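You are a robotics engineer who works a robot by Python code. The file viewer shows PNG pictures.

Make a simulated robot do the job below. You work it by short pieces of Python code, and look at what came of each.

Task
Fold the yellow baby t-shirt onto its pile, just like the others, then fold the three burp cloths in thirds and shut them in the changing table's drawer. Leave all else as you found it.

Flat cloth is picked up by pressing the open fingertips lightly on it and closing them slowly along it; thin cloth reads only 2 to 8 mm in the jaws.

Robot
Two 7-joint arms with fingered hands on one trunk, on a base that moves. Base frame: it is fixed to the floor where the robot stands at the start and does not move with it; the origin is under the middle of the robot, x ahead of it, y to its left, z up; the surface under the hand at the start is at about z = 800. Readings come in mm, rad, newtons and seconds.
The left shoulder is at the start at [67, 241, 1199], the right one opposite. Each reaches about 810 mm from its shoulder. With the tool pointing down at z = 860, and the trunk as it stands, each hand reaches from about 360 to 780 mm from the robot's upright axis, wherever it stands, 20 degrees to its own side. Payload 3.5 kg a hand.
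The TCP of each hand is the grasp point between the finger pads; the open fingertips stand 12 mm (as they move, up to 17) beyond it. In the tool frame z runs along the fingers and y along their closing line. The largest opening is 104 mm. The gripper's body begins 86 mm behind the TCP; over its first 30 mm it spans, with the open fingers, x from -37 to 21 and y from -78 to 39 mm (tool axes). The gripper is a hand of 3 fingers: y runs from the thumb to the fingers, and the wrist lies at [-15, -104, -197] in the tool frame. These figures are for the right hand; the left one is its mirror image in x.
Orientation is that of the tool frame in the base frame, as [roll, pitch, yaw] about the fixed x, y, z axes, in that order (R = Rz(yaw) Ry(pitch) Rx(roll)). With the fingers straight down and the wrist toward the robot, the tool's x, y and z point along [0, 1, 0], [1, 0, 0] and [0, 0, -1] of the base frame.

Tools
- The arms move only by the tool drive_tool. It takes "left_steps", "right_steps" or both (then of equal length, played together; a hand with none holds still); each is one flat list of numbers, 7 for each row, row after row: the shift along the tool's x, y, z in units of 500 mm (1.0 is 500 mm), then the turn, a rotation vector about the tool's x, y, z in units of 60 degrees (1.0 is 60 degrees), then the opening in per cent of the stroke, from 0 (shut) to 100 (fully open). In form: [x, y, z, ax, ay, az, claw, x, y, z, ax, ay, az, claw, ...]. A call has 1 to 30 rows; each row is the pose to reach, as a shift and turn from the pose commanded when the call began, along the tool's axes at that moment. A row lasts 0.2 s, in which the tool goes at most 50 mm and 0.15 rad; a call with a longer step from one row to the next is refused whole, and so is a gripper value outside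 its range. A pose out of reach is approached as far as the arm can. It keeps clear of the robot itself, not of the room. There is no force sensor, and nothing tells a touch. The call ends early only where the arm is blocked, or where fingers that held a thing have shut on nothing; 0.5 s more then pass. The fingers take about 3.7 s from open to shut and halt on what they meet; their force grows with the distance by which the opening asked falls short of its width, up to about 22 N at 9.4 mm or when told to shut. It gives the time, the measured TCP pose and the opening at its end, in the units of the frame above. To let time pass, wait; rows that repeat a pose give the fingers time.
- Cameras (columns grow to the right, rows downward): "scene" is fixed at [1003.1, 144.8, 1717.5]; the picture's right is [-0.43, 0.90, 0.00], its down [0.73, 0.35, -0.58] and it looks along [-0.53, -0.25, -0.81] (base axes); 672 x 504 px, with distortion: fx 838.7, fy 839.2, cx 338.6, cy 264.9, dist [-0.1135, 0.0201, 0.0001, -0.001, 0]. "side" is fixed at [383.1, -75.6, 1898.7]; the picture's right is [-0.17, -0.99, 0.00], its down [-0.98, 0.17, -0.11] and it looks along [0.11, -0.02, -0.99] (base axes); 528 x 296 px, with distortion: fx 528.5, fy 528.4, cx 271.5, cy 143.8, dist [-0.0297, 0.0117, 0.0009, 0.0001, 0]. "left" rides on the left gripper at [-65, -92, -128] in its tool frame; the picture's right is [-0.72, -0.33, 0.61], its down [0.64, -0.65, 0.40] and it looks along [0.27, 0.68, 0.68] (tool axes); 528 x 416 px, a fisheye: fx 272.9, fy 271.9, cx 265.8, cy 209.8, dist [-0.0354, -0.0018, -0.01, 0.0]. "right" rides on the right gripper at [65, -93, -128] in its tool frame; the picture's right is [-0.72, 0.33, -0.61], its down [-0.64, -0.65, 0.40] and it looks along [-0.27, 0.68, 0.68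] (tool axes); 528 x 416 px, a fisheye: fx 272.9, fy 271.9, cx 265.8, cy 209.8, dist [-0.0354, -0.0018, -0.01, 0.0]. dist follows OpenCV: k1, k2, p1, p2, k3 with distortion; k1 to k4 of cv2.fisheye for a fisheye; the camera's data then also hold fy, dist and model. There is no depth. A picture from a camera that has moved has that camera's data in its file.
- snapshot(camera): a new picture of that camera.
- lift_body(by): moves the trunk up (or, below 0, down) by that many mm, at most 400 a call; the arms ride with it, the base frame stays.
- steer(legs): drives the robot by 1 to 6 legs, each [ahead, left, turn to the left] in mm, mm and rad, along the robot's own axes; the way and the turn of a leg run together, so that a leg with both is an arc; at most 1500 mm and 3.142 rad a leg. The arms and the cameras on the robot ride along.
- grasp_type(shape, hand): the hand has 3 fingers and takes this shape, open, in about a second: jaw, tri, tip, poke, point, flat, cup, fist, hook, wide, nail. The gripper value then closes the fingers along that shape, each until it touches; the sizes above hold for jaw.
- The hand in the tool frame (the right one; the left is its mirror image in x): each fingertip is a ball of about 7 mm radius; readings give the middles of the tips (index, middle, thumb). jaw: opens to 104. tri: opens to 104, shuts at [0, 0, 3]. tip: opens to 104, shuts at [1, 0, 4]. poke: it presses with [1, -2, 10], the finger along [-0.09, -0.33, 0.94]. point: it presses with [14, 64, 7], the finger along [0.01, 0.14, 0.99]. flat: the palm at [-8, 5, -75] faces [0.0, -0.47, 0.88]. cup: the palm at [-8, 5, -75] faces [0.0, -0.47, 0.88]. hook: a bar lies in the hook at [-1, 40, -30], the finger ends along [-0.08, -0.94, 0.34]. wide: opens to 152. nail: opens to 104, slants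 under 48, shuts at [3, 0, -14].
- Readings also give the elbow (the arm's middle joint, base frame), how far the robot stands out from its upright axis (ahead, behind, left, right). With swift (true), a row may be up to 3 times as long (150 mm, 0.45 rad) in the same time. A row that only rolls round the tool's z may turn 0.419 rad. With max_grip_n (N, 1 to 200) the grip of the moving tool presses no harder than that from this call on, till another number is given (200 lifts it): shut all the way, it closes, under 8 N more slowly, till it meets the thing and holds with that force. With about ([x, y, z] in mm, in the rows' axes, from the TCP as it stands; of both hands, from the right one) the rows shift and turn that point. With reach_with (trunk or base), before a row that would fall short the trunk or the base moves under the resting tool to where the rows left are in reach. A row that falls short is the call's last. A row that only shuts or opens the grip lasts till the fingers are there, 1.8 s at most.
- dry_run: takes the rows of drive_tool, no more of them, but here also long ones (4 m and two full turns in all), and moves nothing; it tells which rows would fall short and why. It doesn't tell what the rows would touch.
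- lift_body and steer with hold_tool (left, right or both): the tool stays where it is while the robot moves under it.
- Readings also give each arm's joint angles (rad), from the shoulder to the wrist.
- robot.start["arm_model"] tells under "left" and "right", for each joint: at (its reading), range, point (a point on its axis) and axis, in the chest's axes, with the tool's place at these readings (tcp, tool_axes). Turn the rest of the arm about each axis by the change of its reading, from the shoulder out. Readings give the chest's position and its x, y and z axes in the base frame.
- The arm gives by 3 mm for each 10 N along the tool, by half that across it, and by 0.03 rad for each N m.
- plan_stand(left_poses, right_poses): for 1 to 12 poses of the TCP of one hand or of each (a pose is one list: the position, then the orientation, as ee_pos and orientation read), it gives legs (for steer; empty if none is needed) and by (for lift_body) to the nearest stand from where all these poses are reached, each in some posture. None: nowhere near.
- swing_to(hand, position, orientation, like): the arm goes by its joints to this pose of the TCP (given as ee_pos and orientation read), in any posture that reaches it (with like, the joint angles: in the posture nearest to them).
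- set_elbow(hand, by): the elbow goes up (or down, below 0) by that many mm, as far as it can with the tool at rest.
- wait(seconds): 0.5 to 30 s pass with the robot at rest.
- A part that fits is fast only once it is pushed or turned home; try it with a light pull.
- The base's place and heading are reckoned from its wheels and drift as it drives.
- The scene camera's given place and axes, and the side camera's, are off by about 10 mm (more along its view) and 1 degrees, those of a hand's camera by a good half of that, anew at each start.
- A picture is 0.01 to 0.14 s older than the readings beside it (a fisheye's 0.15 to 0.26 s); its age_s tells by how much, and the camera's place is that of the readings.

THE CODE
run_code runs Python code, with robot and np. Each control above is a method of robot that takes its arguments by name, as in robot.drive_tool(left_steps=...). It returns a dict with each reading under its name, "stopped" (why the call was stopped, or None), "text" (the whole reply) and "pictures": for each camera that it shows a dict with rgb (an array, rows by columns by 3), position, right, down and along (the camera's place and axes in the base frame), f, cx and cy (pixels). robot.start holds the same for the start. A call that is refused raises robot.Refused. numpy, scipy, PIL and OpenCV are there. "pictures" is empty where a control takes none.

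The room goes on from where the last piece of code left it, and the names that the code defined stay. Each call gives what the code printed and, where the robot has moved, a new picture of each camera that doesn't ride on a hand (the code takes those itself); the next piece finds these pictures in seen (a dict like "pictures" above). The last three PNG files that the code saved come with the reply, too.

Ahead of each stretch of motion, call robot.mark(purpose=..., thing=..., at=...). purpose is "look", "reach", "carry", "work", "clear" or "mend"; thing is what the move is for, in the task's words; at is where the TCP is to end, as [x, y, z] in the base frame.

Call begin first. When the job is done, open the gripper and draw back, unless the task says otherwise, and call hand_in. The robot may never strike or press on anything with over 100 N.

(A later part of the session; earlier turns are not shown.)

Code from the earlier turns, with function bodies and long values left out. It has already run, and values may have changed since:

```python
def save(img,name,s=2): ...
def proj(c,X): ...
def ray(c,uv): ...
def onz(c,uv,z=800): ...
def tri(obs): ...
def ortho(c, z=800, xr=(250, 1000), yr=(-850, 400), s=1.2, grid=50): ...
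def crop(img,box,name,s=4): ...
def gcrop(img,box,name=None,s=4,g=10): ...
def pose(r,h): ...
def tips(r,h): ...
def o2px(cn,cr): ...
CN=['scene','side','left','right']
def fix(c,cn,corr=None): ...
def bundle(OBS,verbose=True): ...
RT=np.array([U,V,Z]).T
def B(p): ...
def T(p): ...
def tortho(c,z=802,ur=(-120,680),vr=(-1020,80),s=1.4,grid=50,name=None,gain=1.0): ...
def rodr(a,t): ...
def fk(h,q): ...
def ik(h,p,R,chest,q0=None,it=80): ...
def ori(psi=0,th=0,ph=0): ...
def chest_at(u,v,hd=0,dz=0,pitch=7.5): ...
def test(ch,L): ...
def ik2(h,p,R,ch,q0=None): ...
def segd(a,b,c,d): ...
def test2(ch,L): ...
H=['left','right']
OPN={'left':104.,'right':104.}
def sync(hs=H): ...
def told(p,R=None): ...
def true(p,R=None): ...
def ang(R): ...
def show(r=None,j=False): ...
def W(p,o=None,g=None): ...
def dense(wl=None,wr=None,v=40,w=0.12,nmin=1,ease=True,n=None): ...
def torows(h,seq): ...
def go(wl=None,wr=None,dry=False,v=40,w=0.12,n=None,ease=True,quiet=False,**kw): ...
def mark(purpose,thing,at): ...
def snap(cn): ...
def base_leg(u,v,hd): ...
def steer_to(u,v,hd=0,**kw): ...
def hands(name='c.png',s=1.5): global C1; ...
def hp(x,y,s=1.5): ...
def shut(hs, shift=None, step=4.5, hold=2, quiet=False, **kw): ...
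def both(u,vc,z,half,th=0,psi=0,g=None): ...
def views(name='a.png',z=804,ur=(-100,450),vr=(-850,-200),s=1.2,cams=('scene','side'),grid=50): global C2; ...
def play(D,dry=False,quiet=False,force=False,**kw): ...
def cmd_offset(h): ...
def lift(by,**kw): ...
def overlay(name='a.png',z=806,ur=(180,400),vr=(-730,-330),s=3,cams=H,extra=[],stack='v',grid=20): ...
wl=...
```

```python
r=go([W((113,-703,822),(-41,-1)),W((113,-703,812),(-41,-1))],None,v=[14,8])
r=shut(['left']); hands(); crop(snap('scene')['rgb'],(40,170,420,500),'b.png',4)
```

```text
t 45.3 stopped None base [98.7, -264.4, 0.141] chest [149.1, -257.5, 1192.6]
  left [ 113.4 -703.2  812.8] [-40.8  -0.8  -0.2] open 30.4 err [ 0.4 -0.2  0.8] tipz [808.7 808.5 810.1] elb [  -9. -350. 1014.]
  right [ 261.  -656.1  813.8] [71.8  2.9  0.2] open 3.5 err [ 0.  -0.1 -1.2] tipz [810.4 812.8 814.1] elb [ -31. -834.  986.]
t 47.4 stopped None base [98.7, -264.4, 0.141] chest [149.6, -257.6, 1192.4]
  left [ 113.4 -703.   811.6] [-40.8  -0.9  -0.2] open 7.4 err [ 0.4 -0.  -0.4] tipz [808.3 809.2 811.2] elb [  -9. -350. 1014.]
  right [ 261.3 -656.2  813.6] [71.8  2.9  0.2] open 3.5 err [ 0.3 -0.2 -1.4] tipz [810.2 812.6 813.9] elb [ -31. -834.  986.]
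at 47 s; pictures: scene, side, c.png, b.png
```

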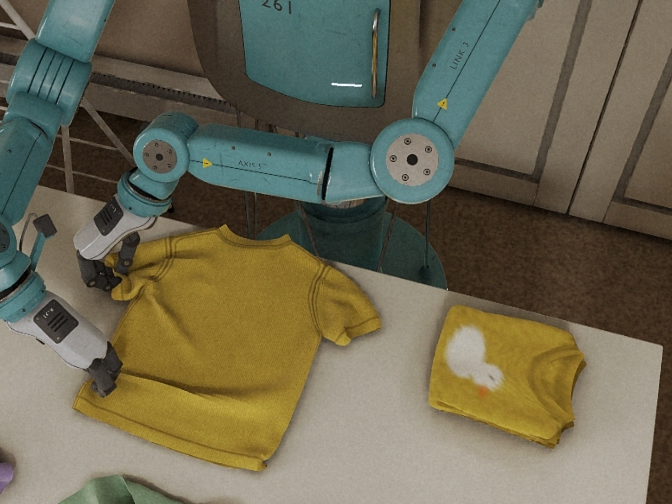

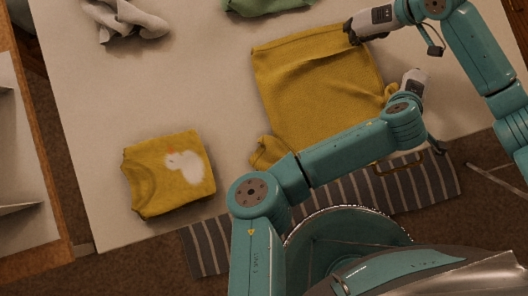

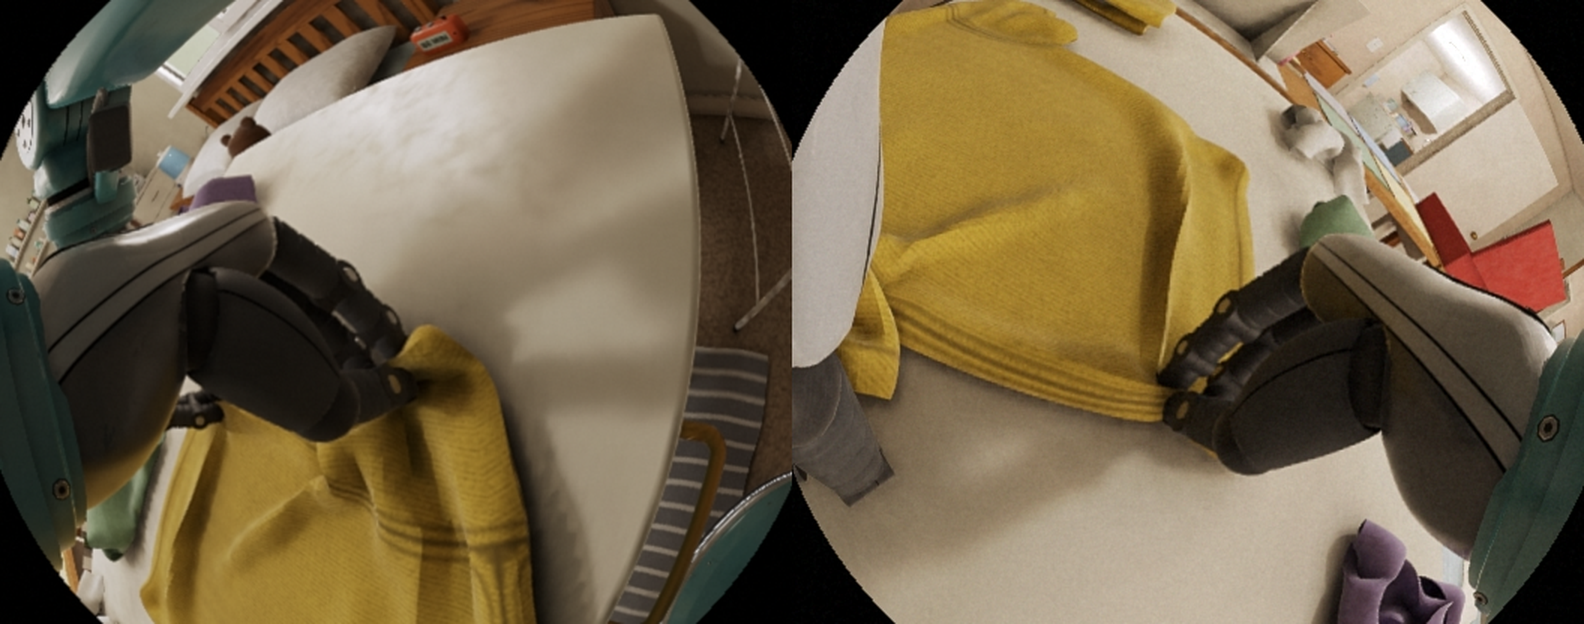

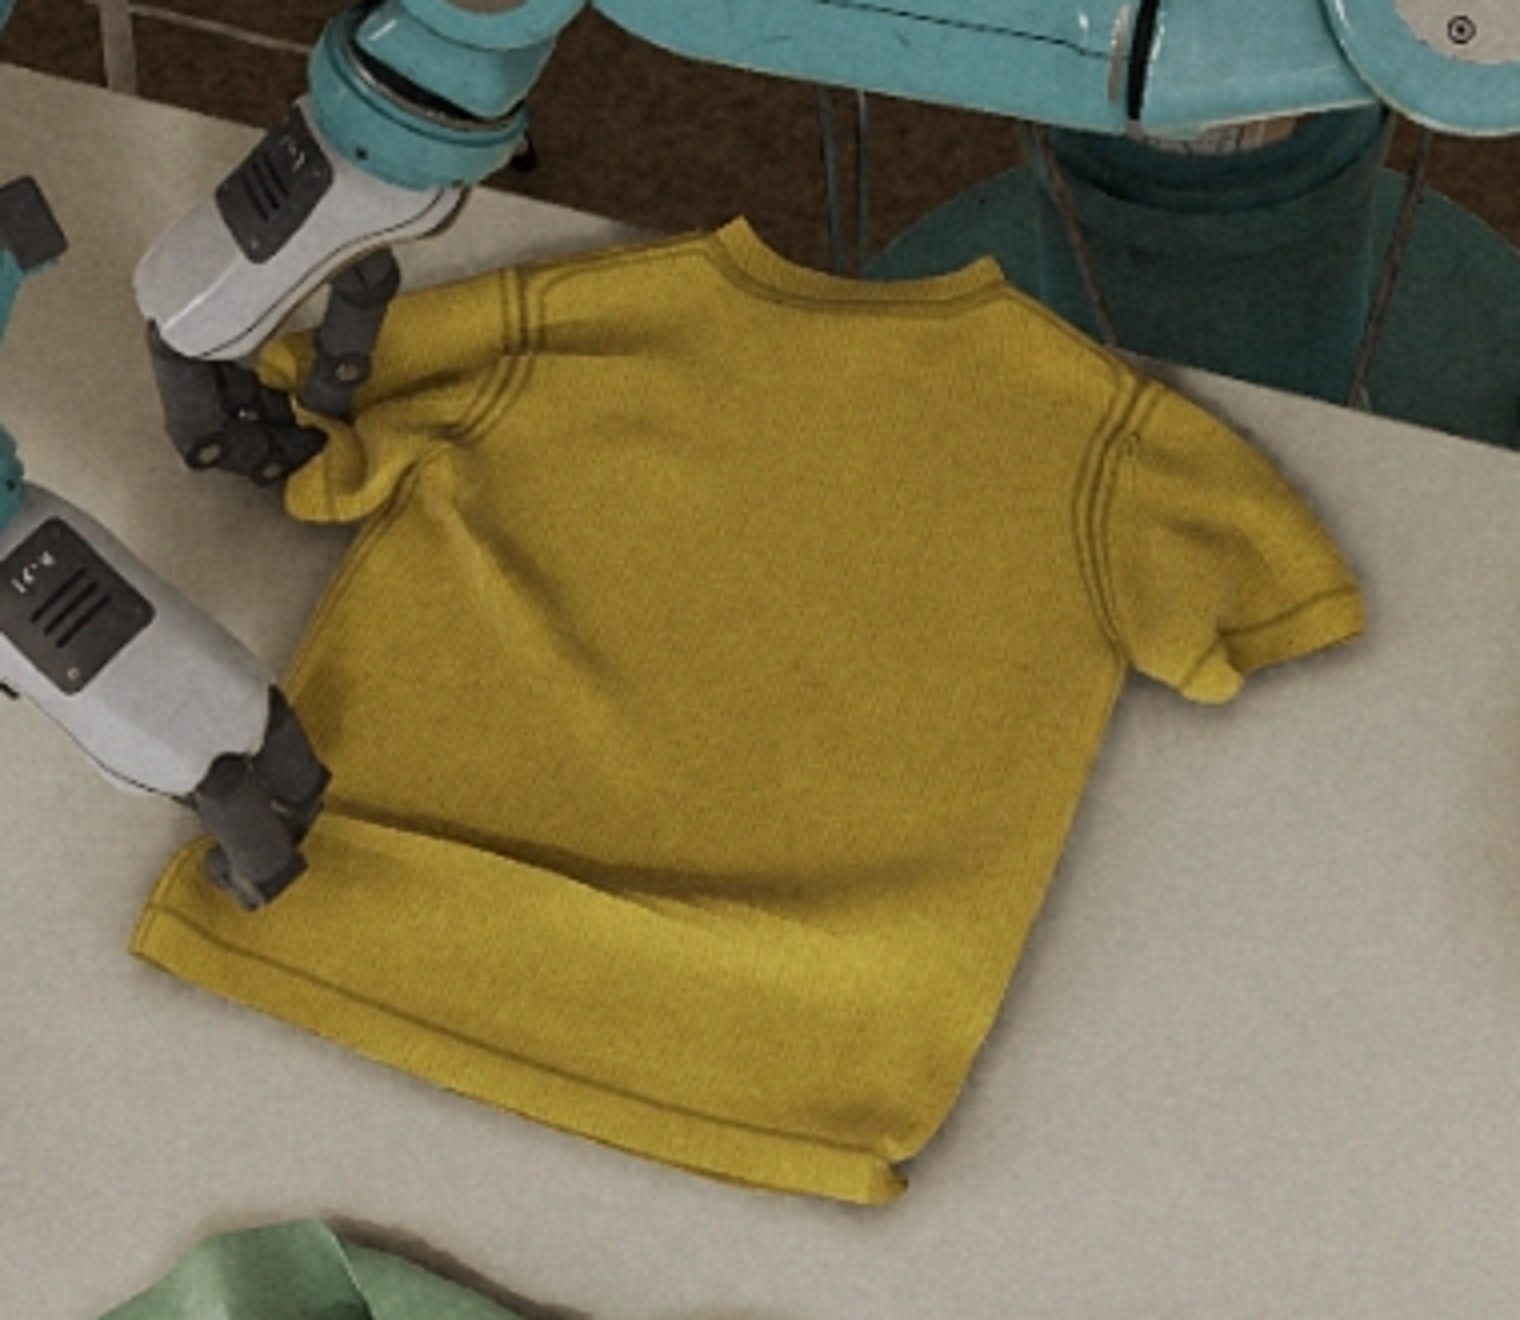

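```python
wl=[W((84,-724,828),(-55,0)),W((82,-700,870),(-68,0)),W((82,-630,894),(-85,3)),W((82,-565,868),(-96,6)),W((82,-540,828),(-102,8))]
wr=[W((270,-660,822),(72,3)),W((272,-650,836),(74,2)),W((272,-628,843),(76,0)),W((272,-605,834),(78,-3)),W((272,-596,823),(78,-5))]
go(wl,wr,dry=True,v=20)
mark('work','yellow baby t-shirt',(82,-540,828))
r=go(wl,wr,v=[12,20,20,20,14]); hands(); views(z=808); crop(C2['scene']['rgb'],(40,170,420,500),'b.png',4)
```

```text
16 rows: every row is in reach
t 51.5 stopped None base [98.7, -264.4, 0.141] chest [149.9, -257.6, 1191.7]
  left [  81.7 -539.5  827. ] [-101.6    8.    -0.1] open 3.2 err [-0.3  0.5 -1. ] tipz [824.1 825.7 825.5] elb [ -12. -170. 1036.]
  right [ 272.5 -596.2  820.8] [77.9 -4.9  0.2] open 3.2 err [ 0.5 -0.2 -2.2] tipz [816.4 819.  821.4] elb [   6. -779. 1019.]
at 52 s; pictures: scene, side, c.png, a.png, b.png
```

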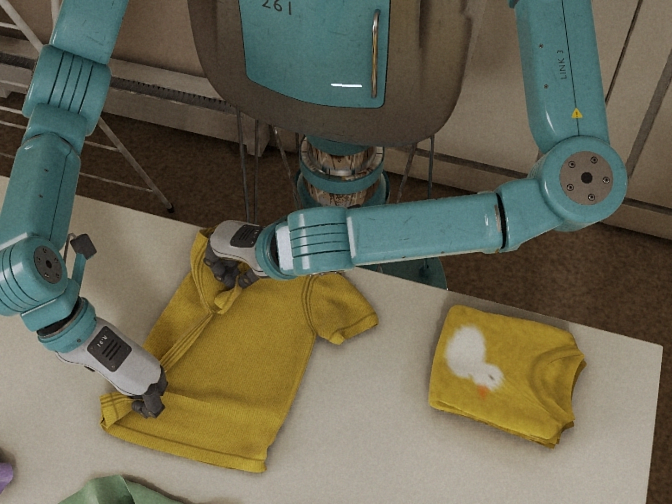

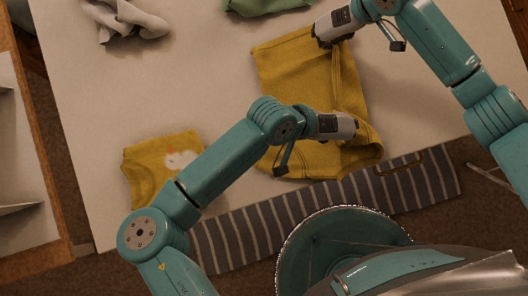

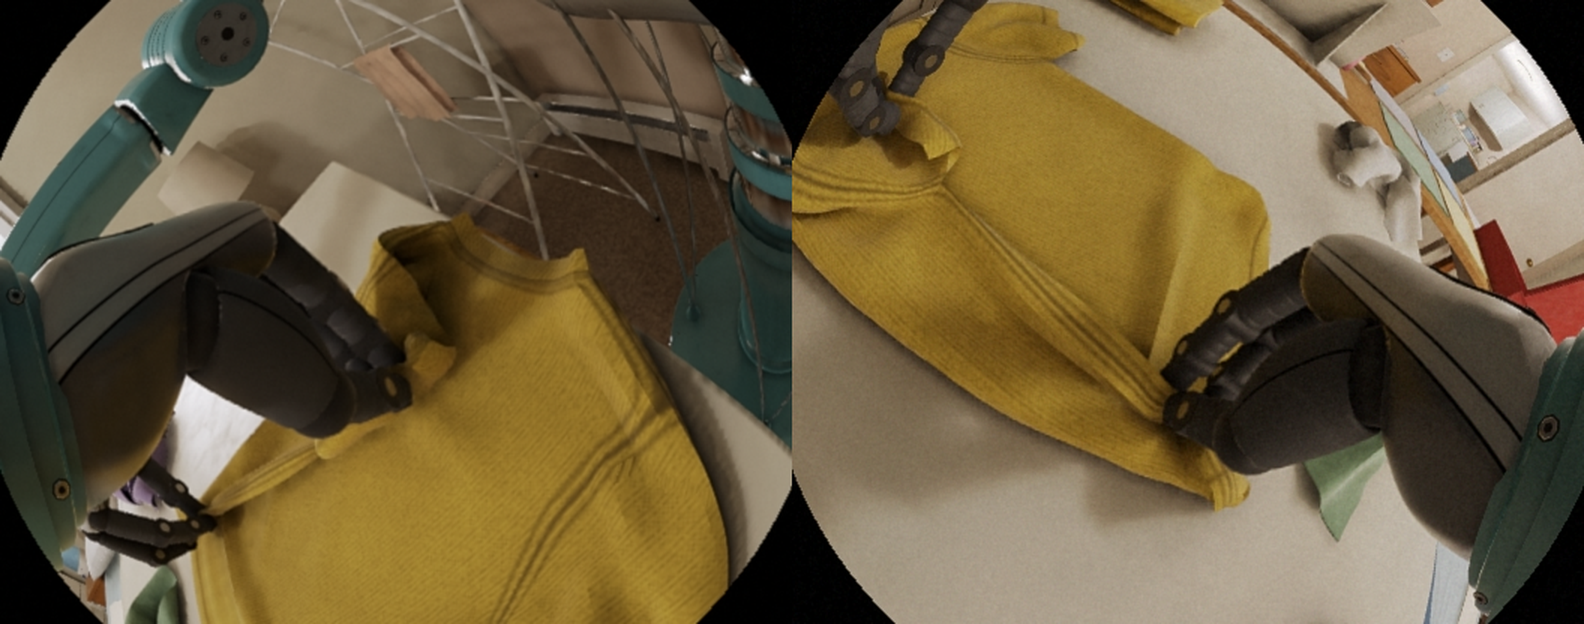

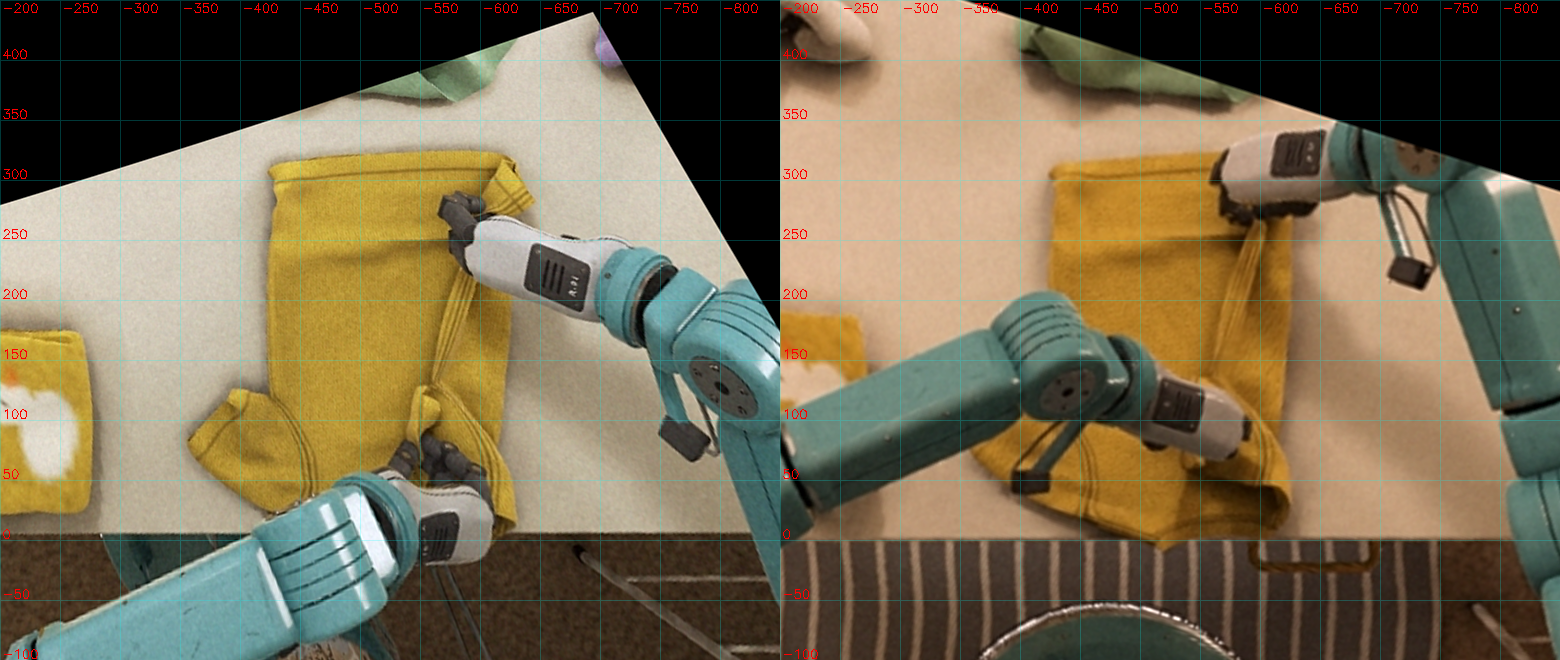

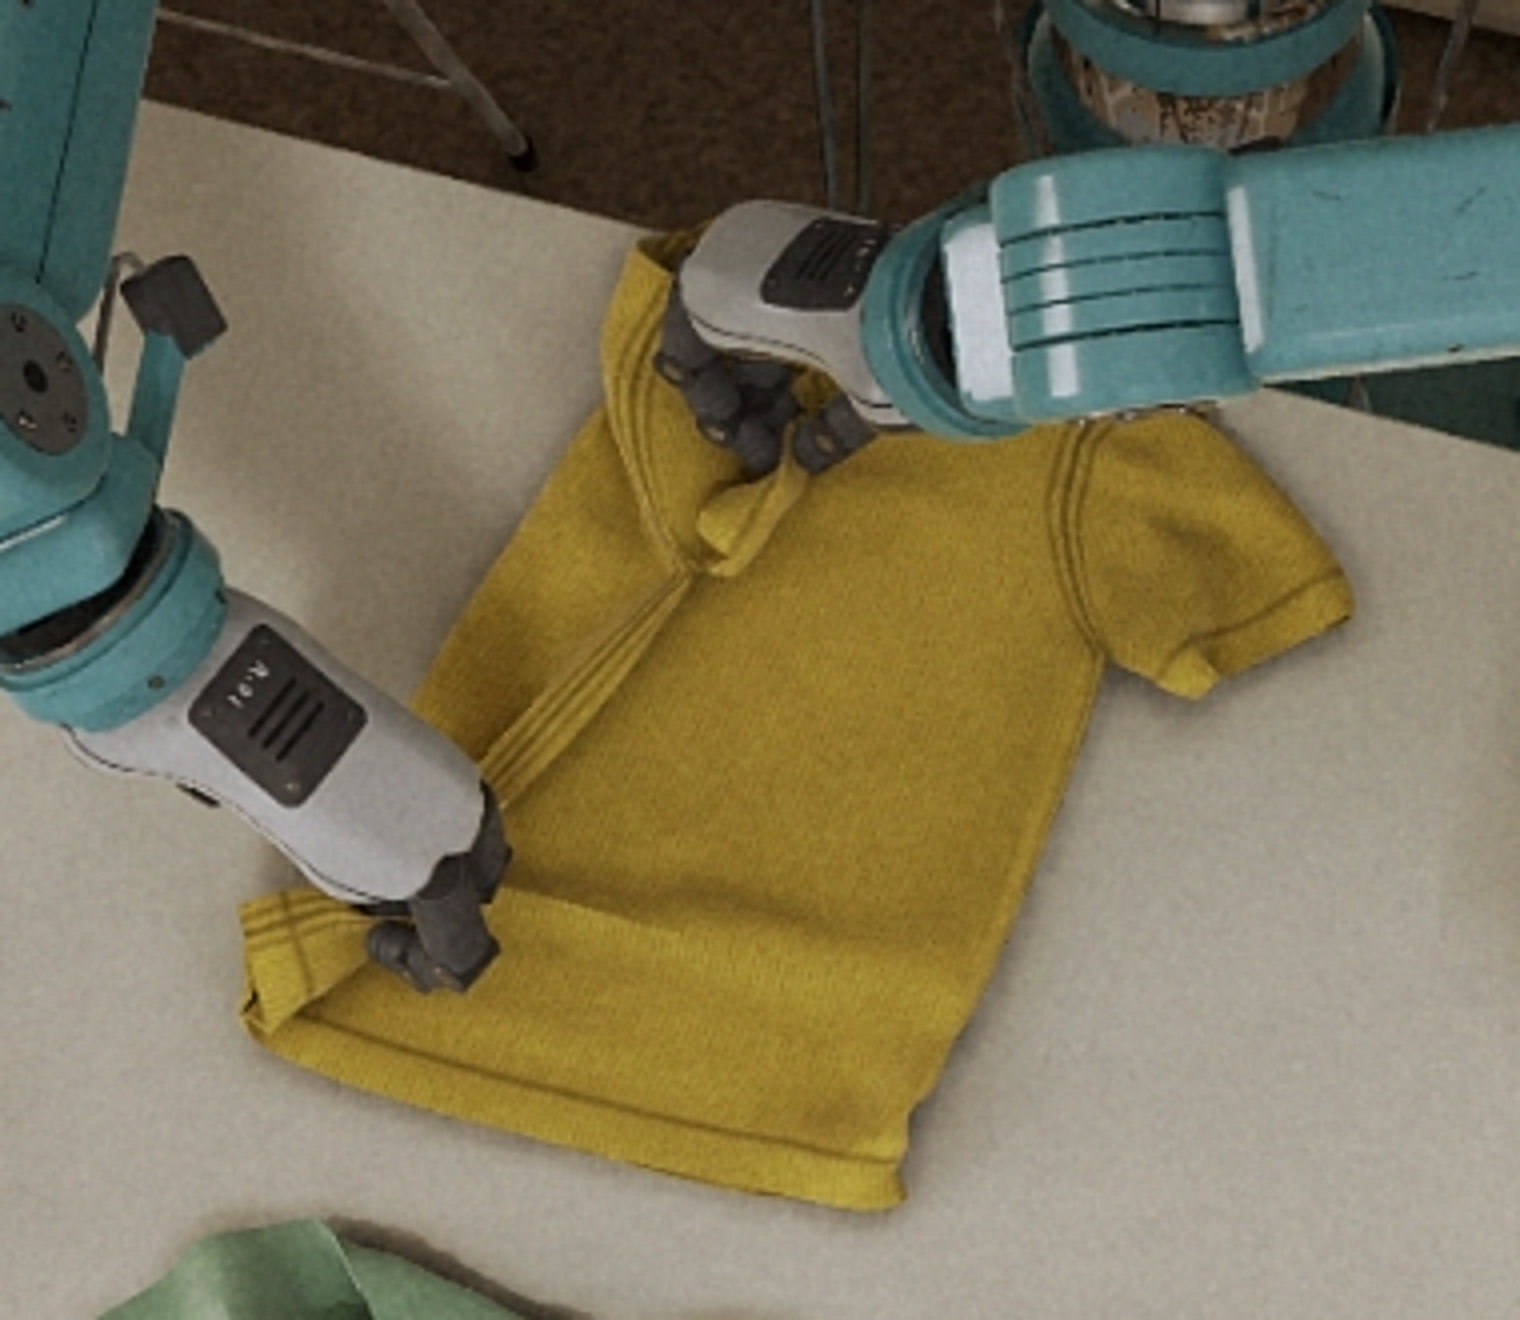

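```python
wl=[W((82,-546,826),(-102,5),4),W((82,-538,824),(-100,2),24),W((82,-505,823),(-97,0),28),W((82,-468,823),(-92,0),30),W((95,-440,870),(-85,0),30),W((170,-370,900),(-72,0),30)]
wr=[W((272,-598,824),(78,-4),4),W((274,-588,824),(80,0),24),W((282,-558,824),(80,0),28),W((284,-528,824),(80,0),30),W((270,-530,872),(75,0),30),W((150,-590,905),(60,0),30)]
go(wl,wr,dry=True,v=[10,8,14,14,25,40])
mark('clear','yellow baby t-shirt',(170,-370,900))
r=go(wl,wr,v=[10,8,14,14,25,40]); hands(); views(z=808,cams=CN); crop(C2['scene']['rgb'],(40,170,420,500),'b.png',4)
```

```text
17 rows: every row is in reach
t 55.6 stopped None base [98.7, -264.4, 0.141] chest [150.0, -257.5, 1191.4]
  left [ 170.  -369.1  898.6] [-72.    0.2  -0.3] open 28.8 err [-0.   0.9 -1.4] tipz [894.3 894.4 894.9] elb [ -50.  -71. 1102.]
  right [ 150.7 -590.2  904.2] [59.9 -0.1  0.2] open 28.3 err [ 0.7 -0.2 -0.8] tipz [899.7 900.1 901.5] elb [ -61. -863.  968.]
at 56 s; pictures: scene, side, c.png, a.png, b.png
```

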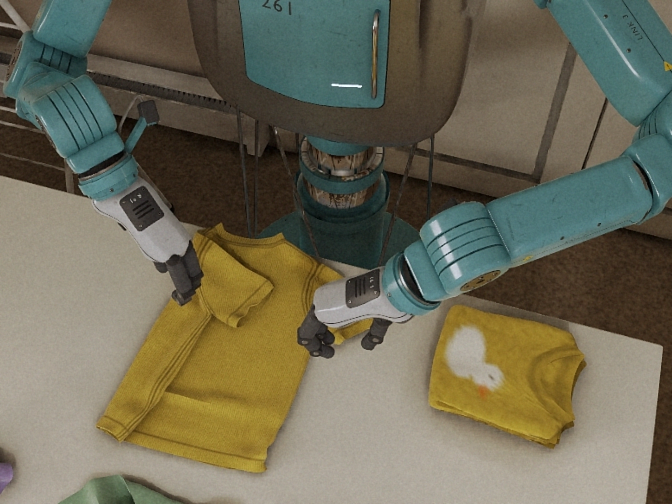

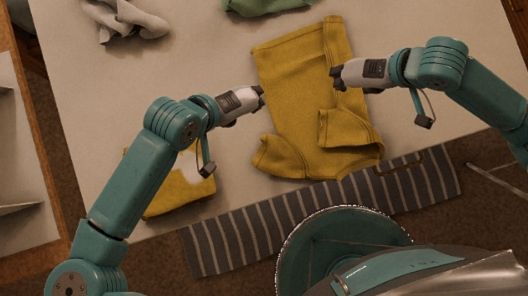

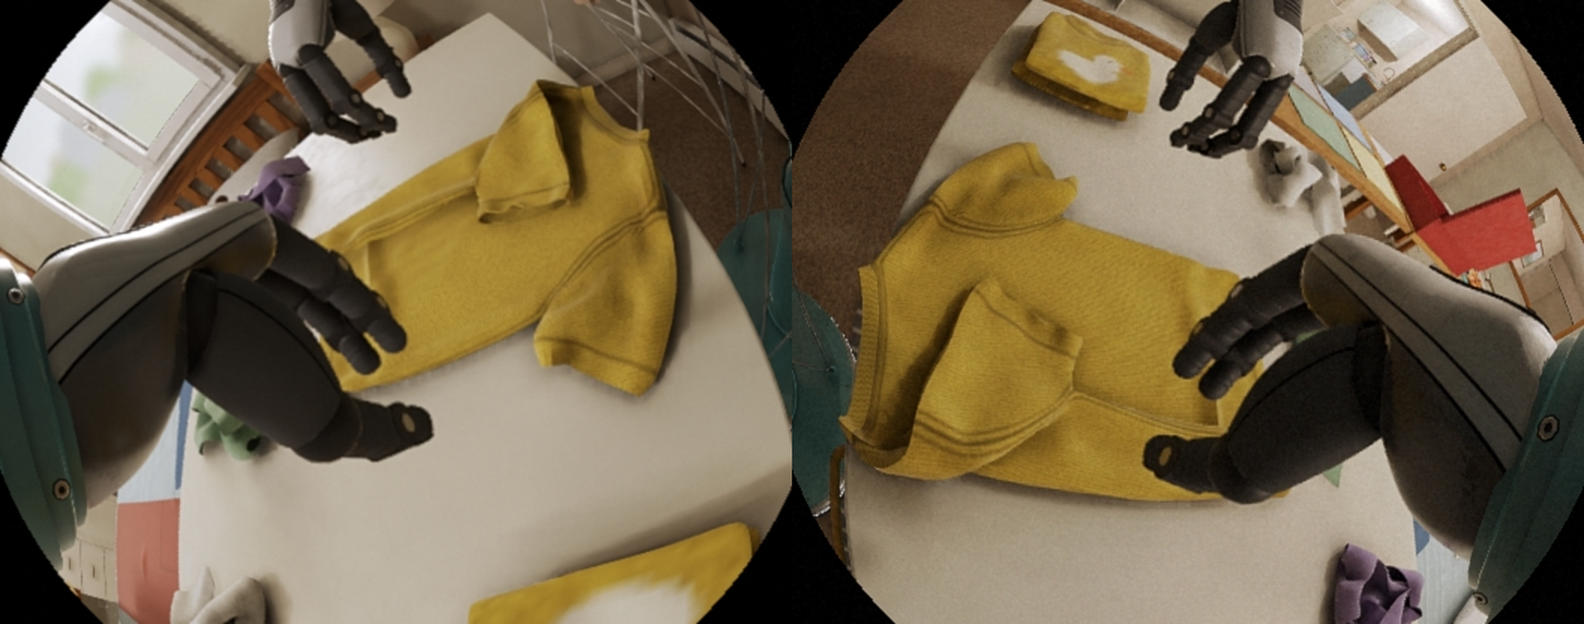

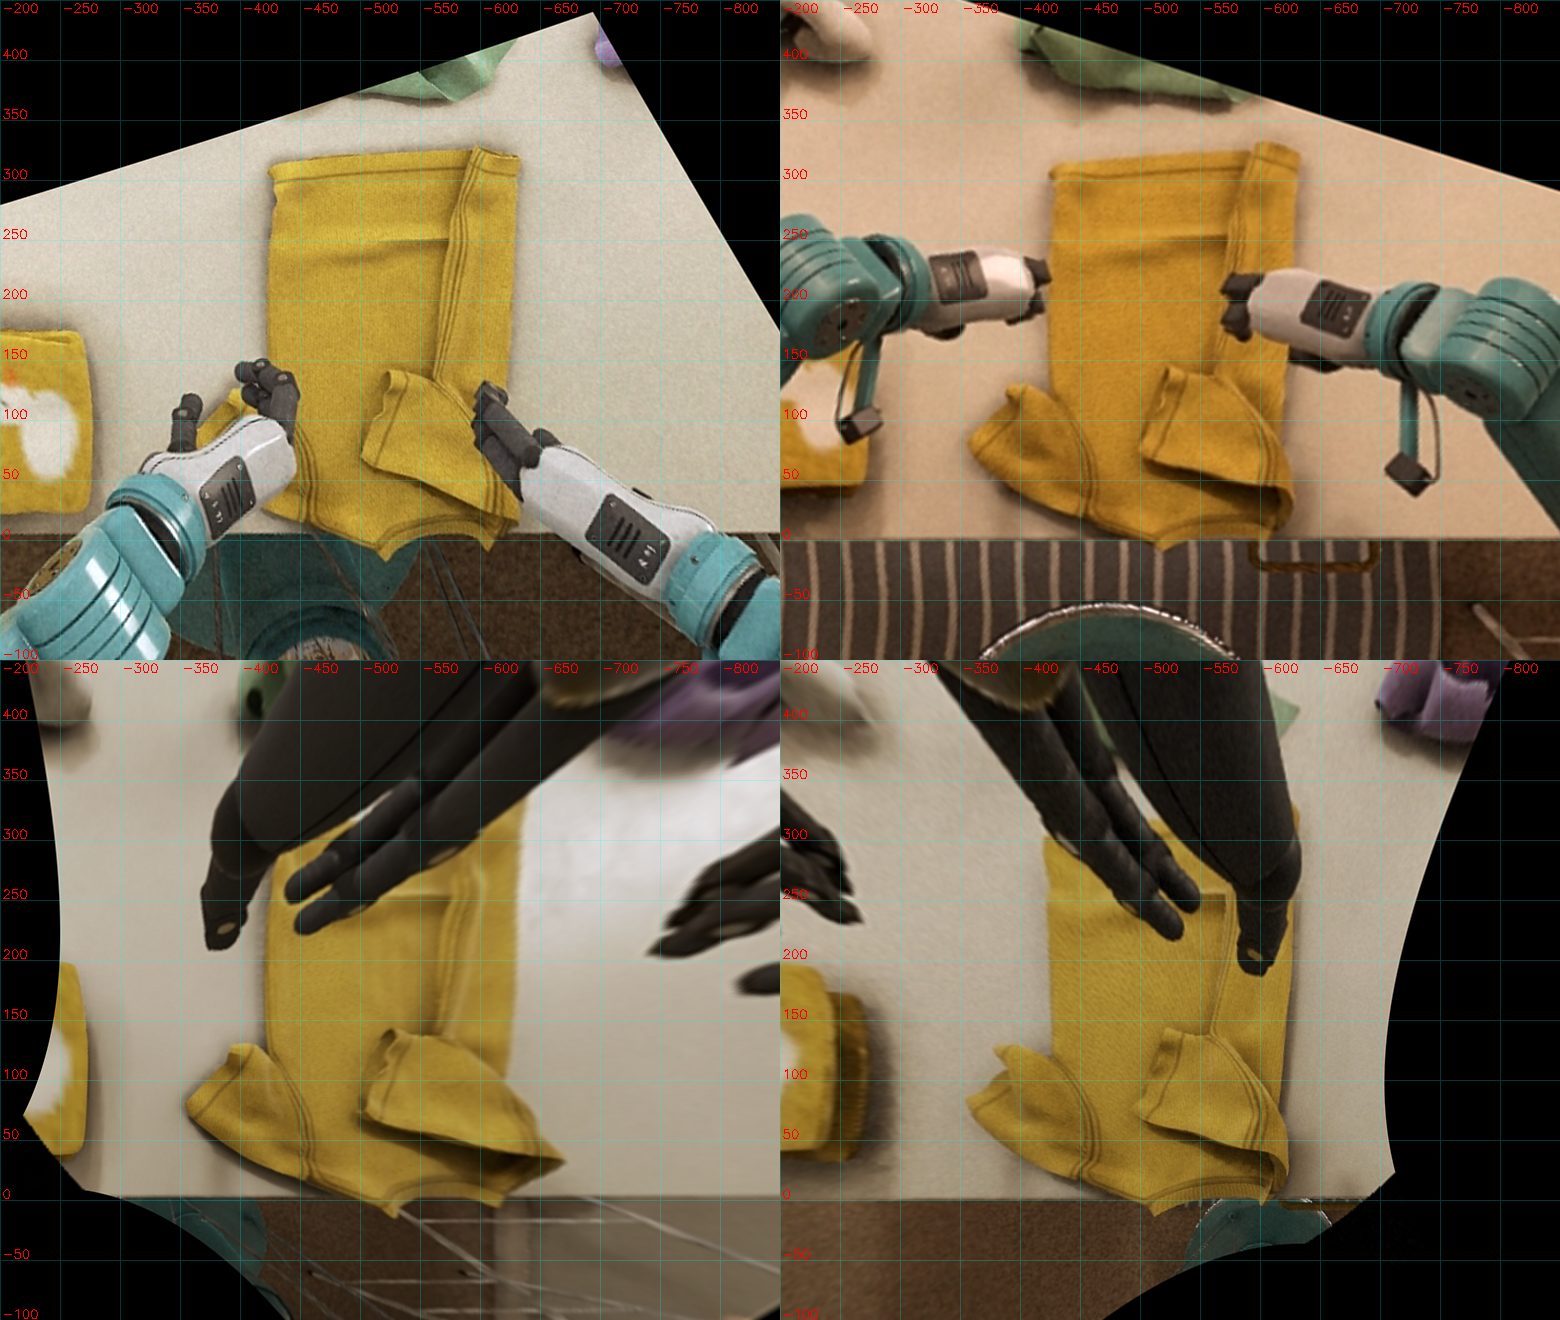

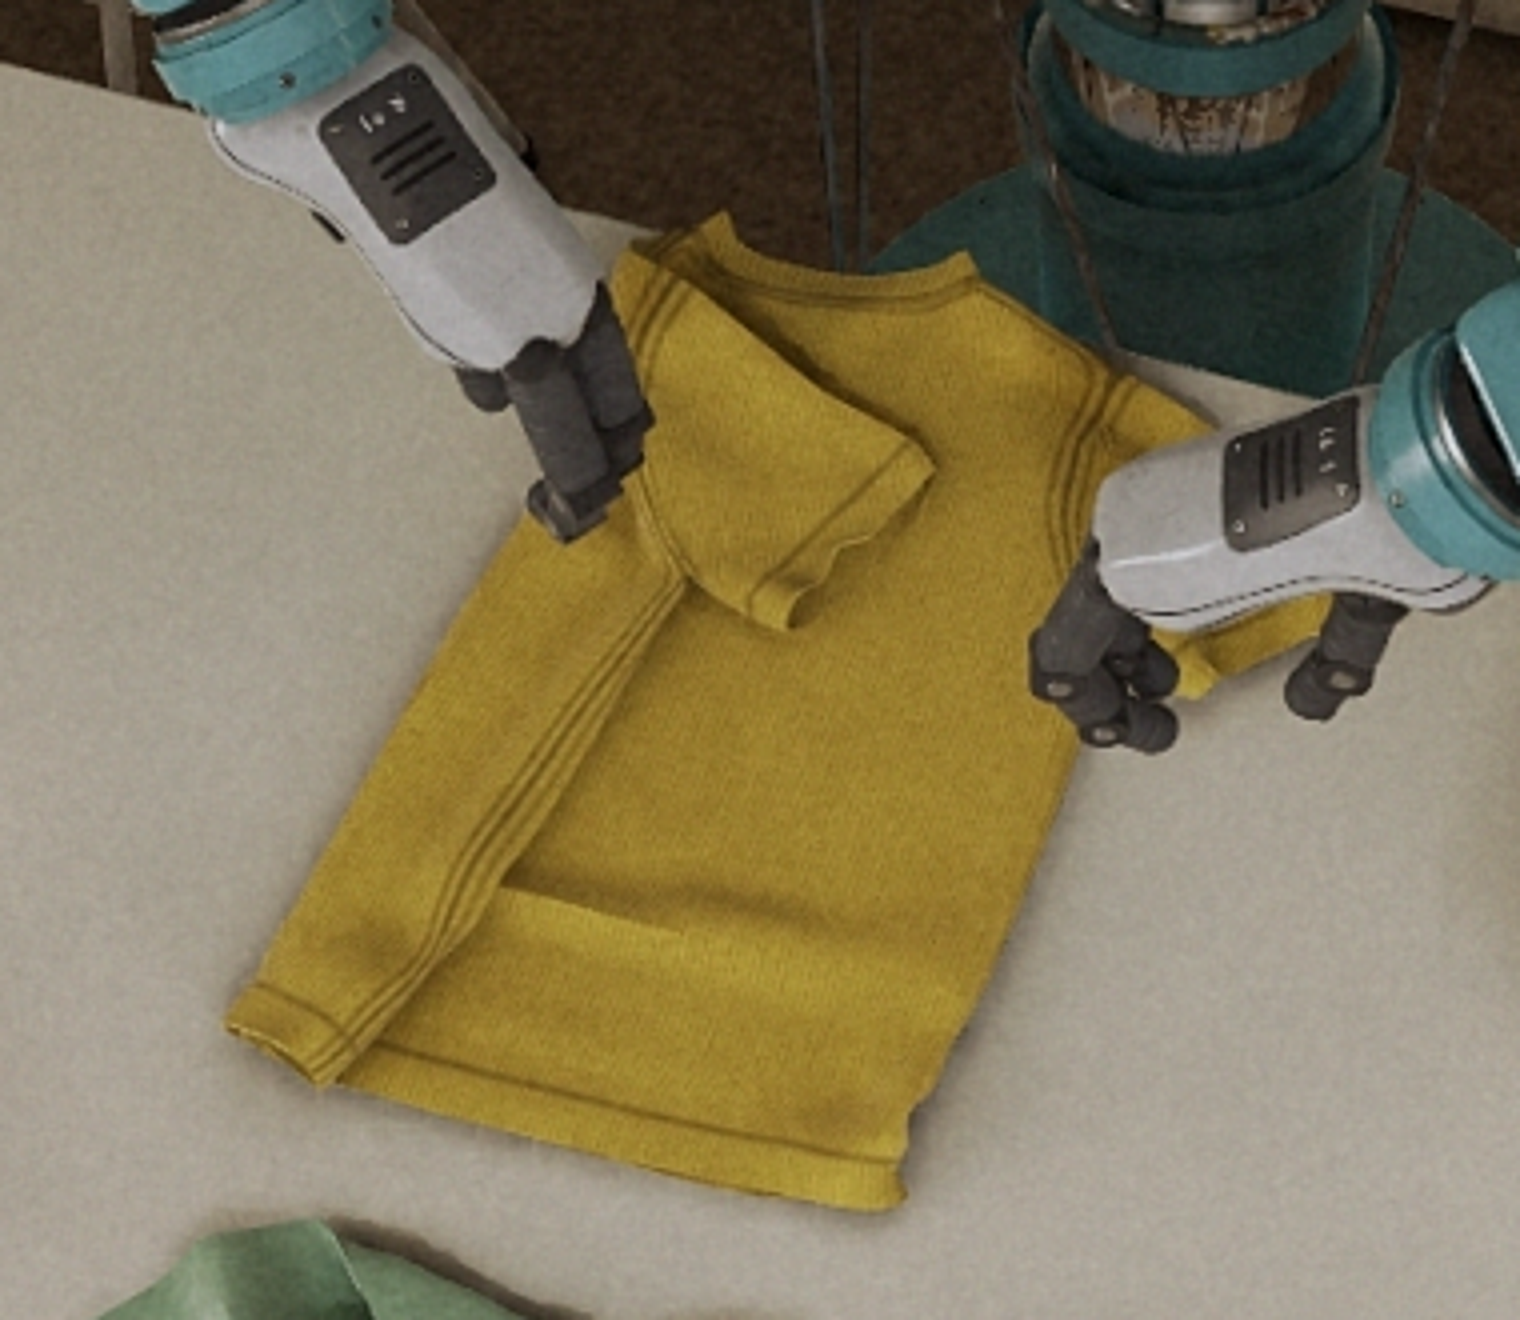

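```python
wl=[W((240,-405,890),(-72,1),32),W((278,-436,860),(-72,2),32),W((280,-441,834),(-72,2),32)]
wr=[W((110,-520,900),(56,0),30),W((92,-405,872),(52,0),30),W((91,-381,836),(52,0),30)]
go(wl,wr,dry=True)
mark('reach','yellow baby t-shirt',(91,-381,812))
r=go(wl,wr,v=[40,40,25]); hands(); overlay(z=808,ur=(20,360),vr=(-560,-300),s=2.8,cams=('left','right'),stack='h')
```

```text
8 rows: every row is in reach
t 57.6 stopped None base [98.7, -264.4, 0.141] chest [149.7, -257.6, 1192.1]
  left [ 280.2 -439.9  832.1] [-71.9   2.   -0. ] open 31.5 err [ 0.2  1.1 -1.9] tipz [828.6 828.5 828.7] elb [  18. -198. 1070.]
  right [  91.7 -381.1  835. ] [51.8 -0.1  0.2] open 28.3 err [ 0.7 -0.1 -1. ] tipz [830.5 830.9 832.3] elb [ -45. -731.  964.]
at 58 s; pictures: scene, side, c.png, a.png
```

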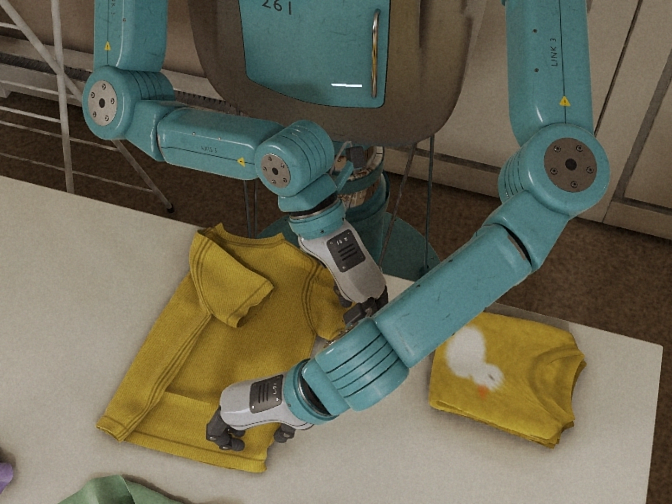

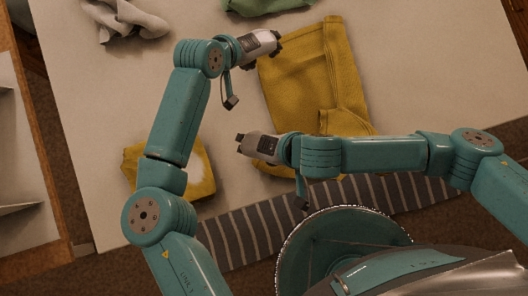

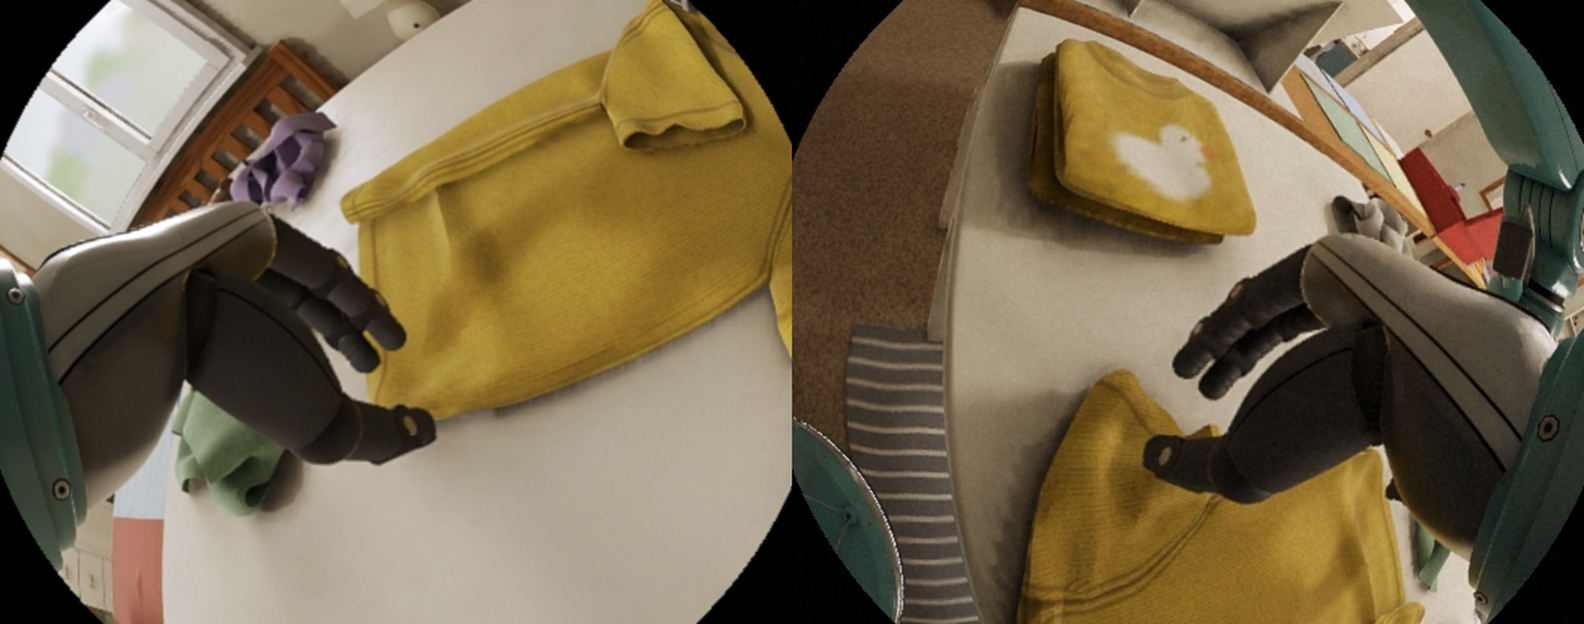

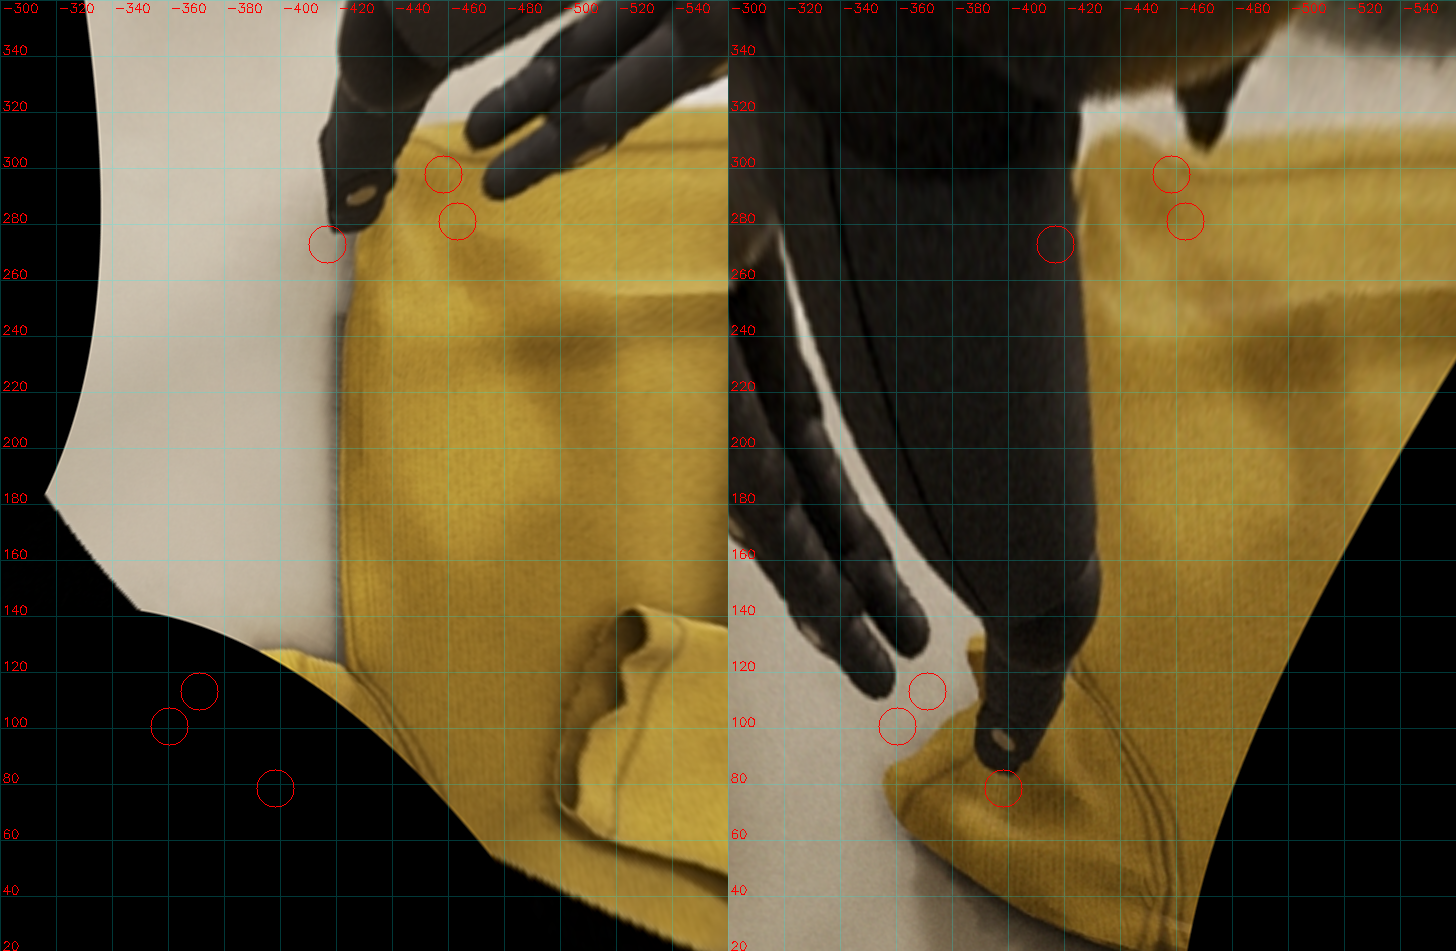

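```python
r=go([W((280,-444,823),(-72,3)),W((280,-444,812.5),(-72,3))],[W((88,-384,822),(52,-1)),W((88,-384,812),(52,-1))],v=[14,8])
r=shut(H,shift={'left':(2,-8,0),'right':(-5,-7,0)}); hands()
```

```text
t 58.6 stopped None base [98.7, -264.4, 0.141] chest [149.0, -257.9, 1192.3]
  left [ 280.2 -443.5  813.4] [-71.9   3.1  -0. ] open 32.0 err [0.2 0.5 0.9] tipz [810.3 810.2 809.5] elb [  15. -205. 1059.]
  right [  88.1 -383.9  812.8] [51.9 -1.1  0. ] open 28.8 err [0.1 0.1 0.8] tipz [807.9 808.4 810. ] elb [ -51. -732.  959.]
t 60.6 stopped None base [98.7, -264.4, 0.141] chest [149.5, -257.6, 1192.1]
  left [ 282.4 -450.9  812.2] [-71.9   3.1  -0. ] open 9.2 err [ 0.4  1.1 -0.3] tipz [809.4 810.6 812.4] elb [  17. -213. 1059.]
  right [  83.1 -390.5  811.9] [51.9 -1.2 -0. ] open 6.4 err [ 0.1  0.5 -0.1] tipz [809.1 809.8 812.4] elb [ -54. -739.  955.]
at 61 s; pictures: scene, side, c.png
```

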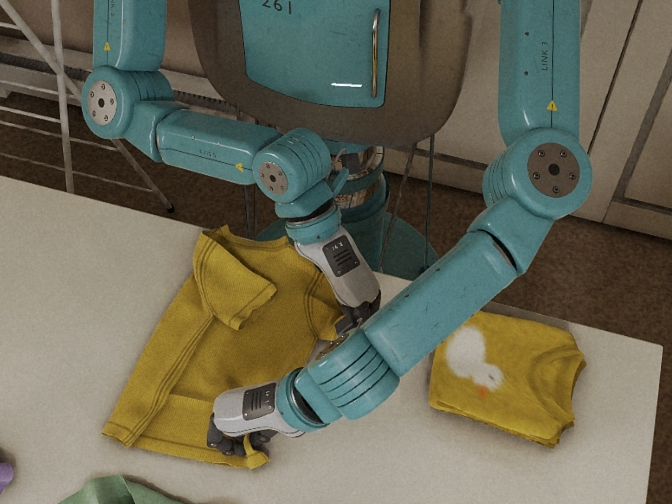

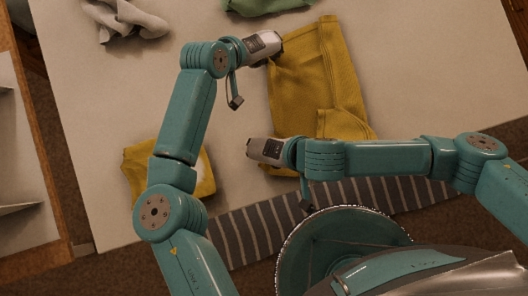

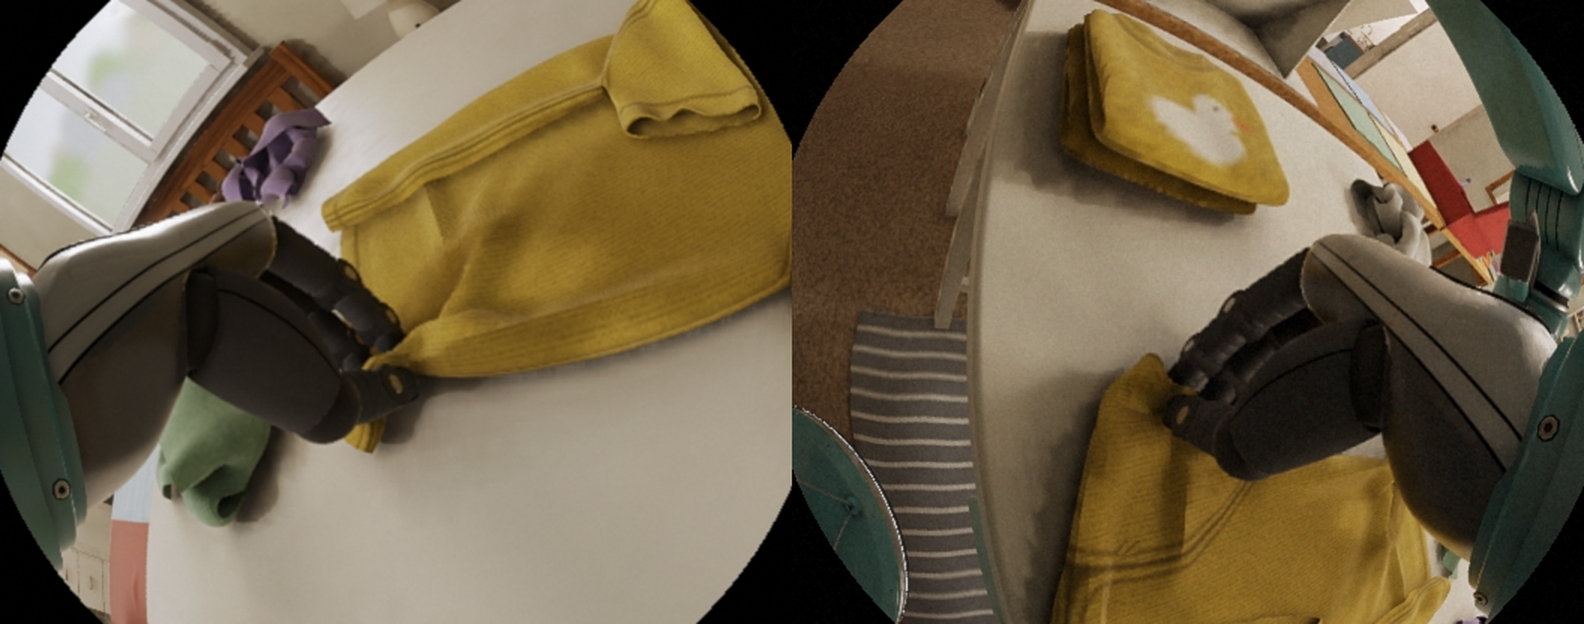

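```python
wr=[W((80,-392,830),(58,0)),W((80,-410,868),(68,0)),W((80,-466,888),(85,3)),W((80,-518,868),(96,6)),W((80,-540,838),(102,8))]
wl=[W((284,-451,822),(-72,3)),W((286,-460,835),(-74,2)),W((286,-482,842),(-76,0)),W((286,-505,835),(-78,-3)),W((286,-514,824),(-78,-5))]
go(wl,wr,dry=True,v=20)
mark('work','yellow baby t-shirt',(80,-540,838))
r=go(wl,wr,v=[12,20,20,20,14]); hands(); views(z=808); crop(C2['scene']['rgb'],(40,170,420,500),'b.png',4)
```

```text
12 rows: every row is in reach
t 64.3 stopped None base [98.7, -264.4, 0.141] chest [149.8, -257.5, 1192.0]
  left [ 286.1 -513.4  822.7] [-78.   -4.7  -0.3] open 6.0 err [ 0.1  0.6 -1.3] tipz [818.  819.2 821.8] elb [  37. -304. 1085.]
  right [  80.9 -539.7  837.3] [101.8   8.2   0.5] open 5.5 err [ 0.9  0.3 -0.7] tipz [835.6 836.  837.3] elb [ -51. -881.  986.]
at 64 s; pictures: scene, side, c.png, a.png, b.png
```

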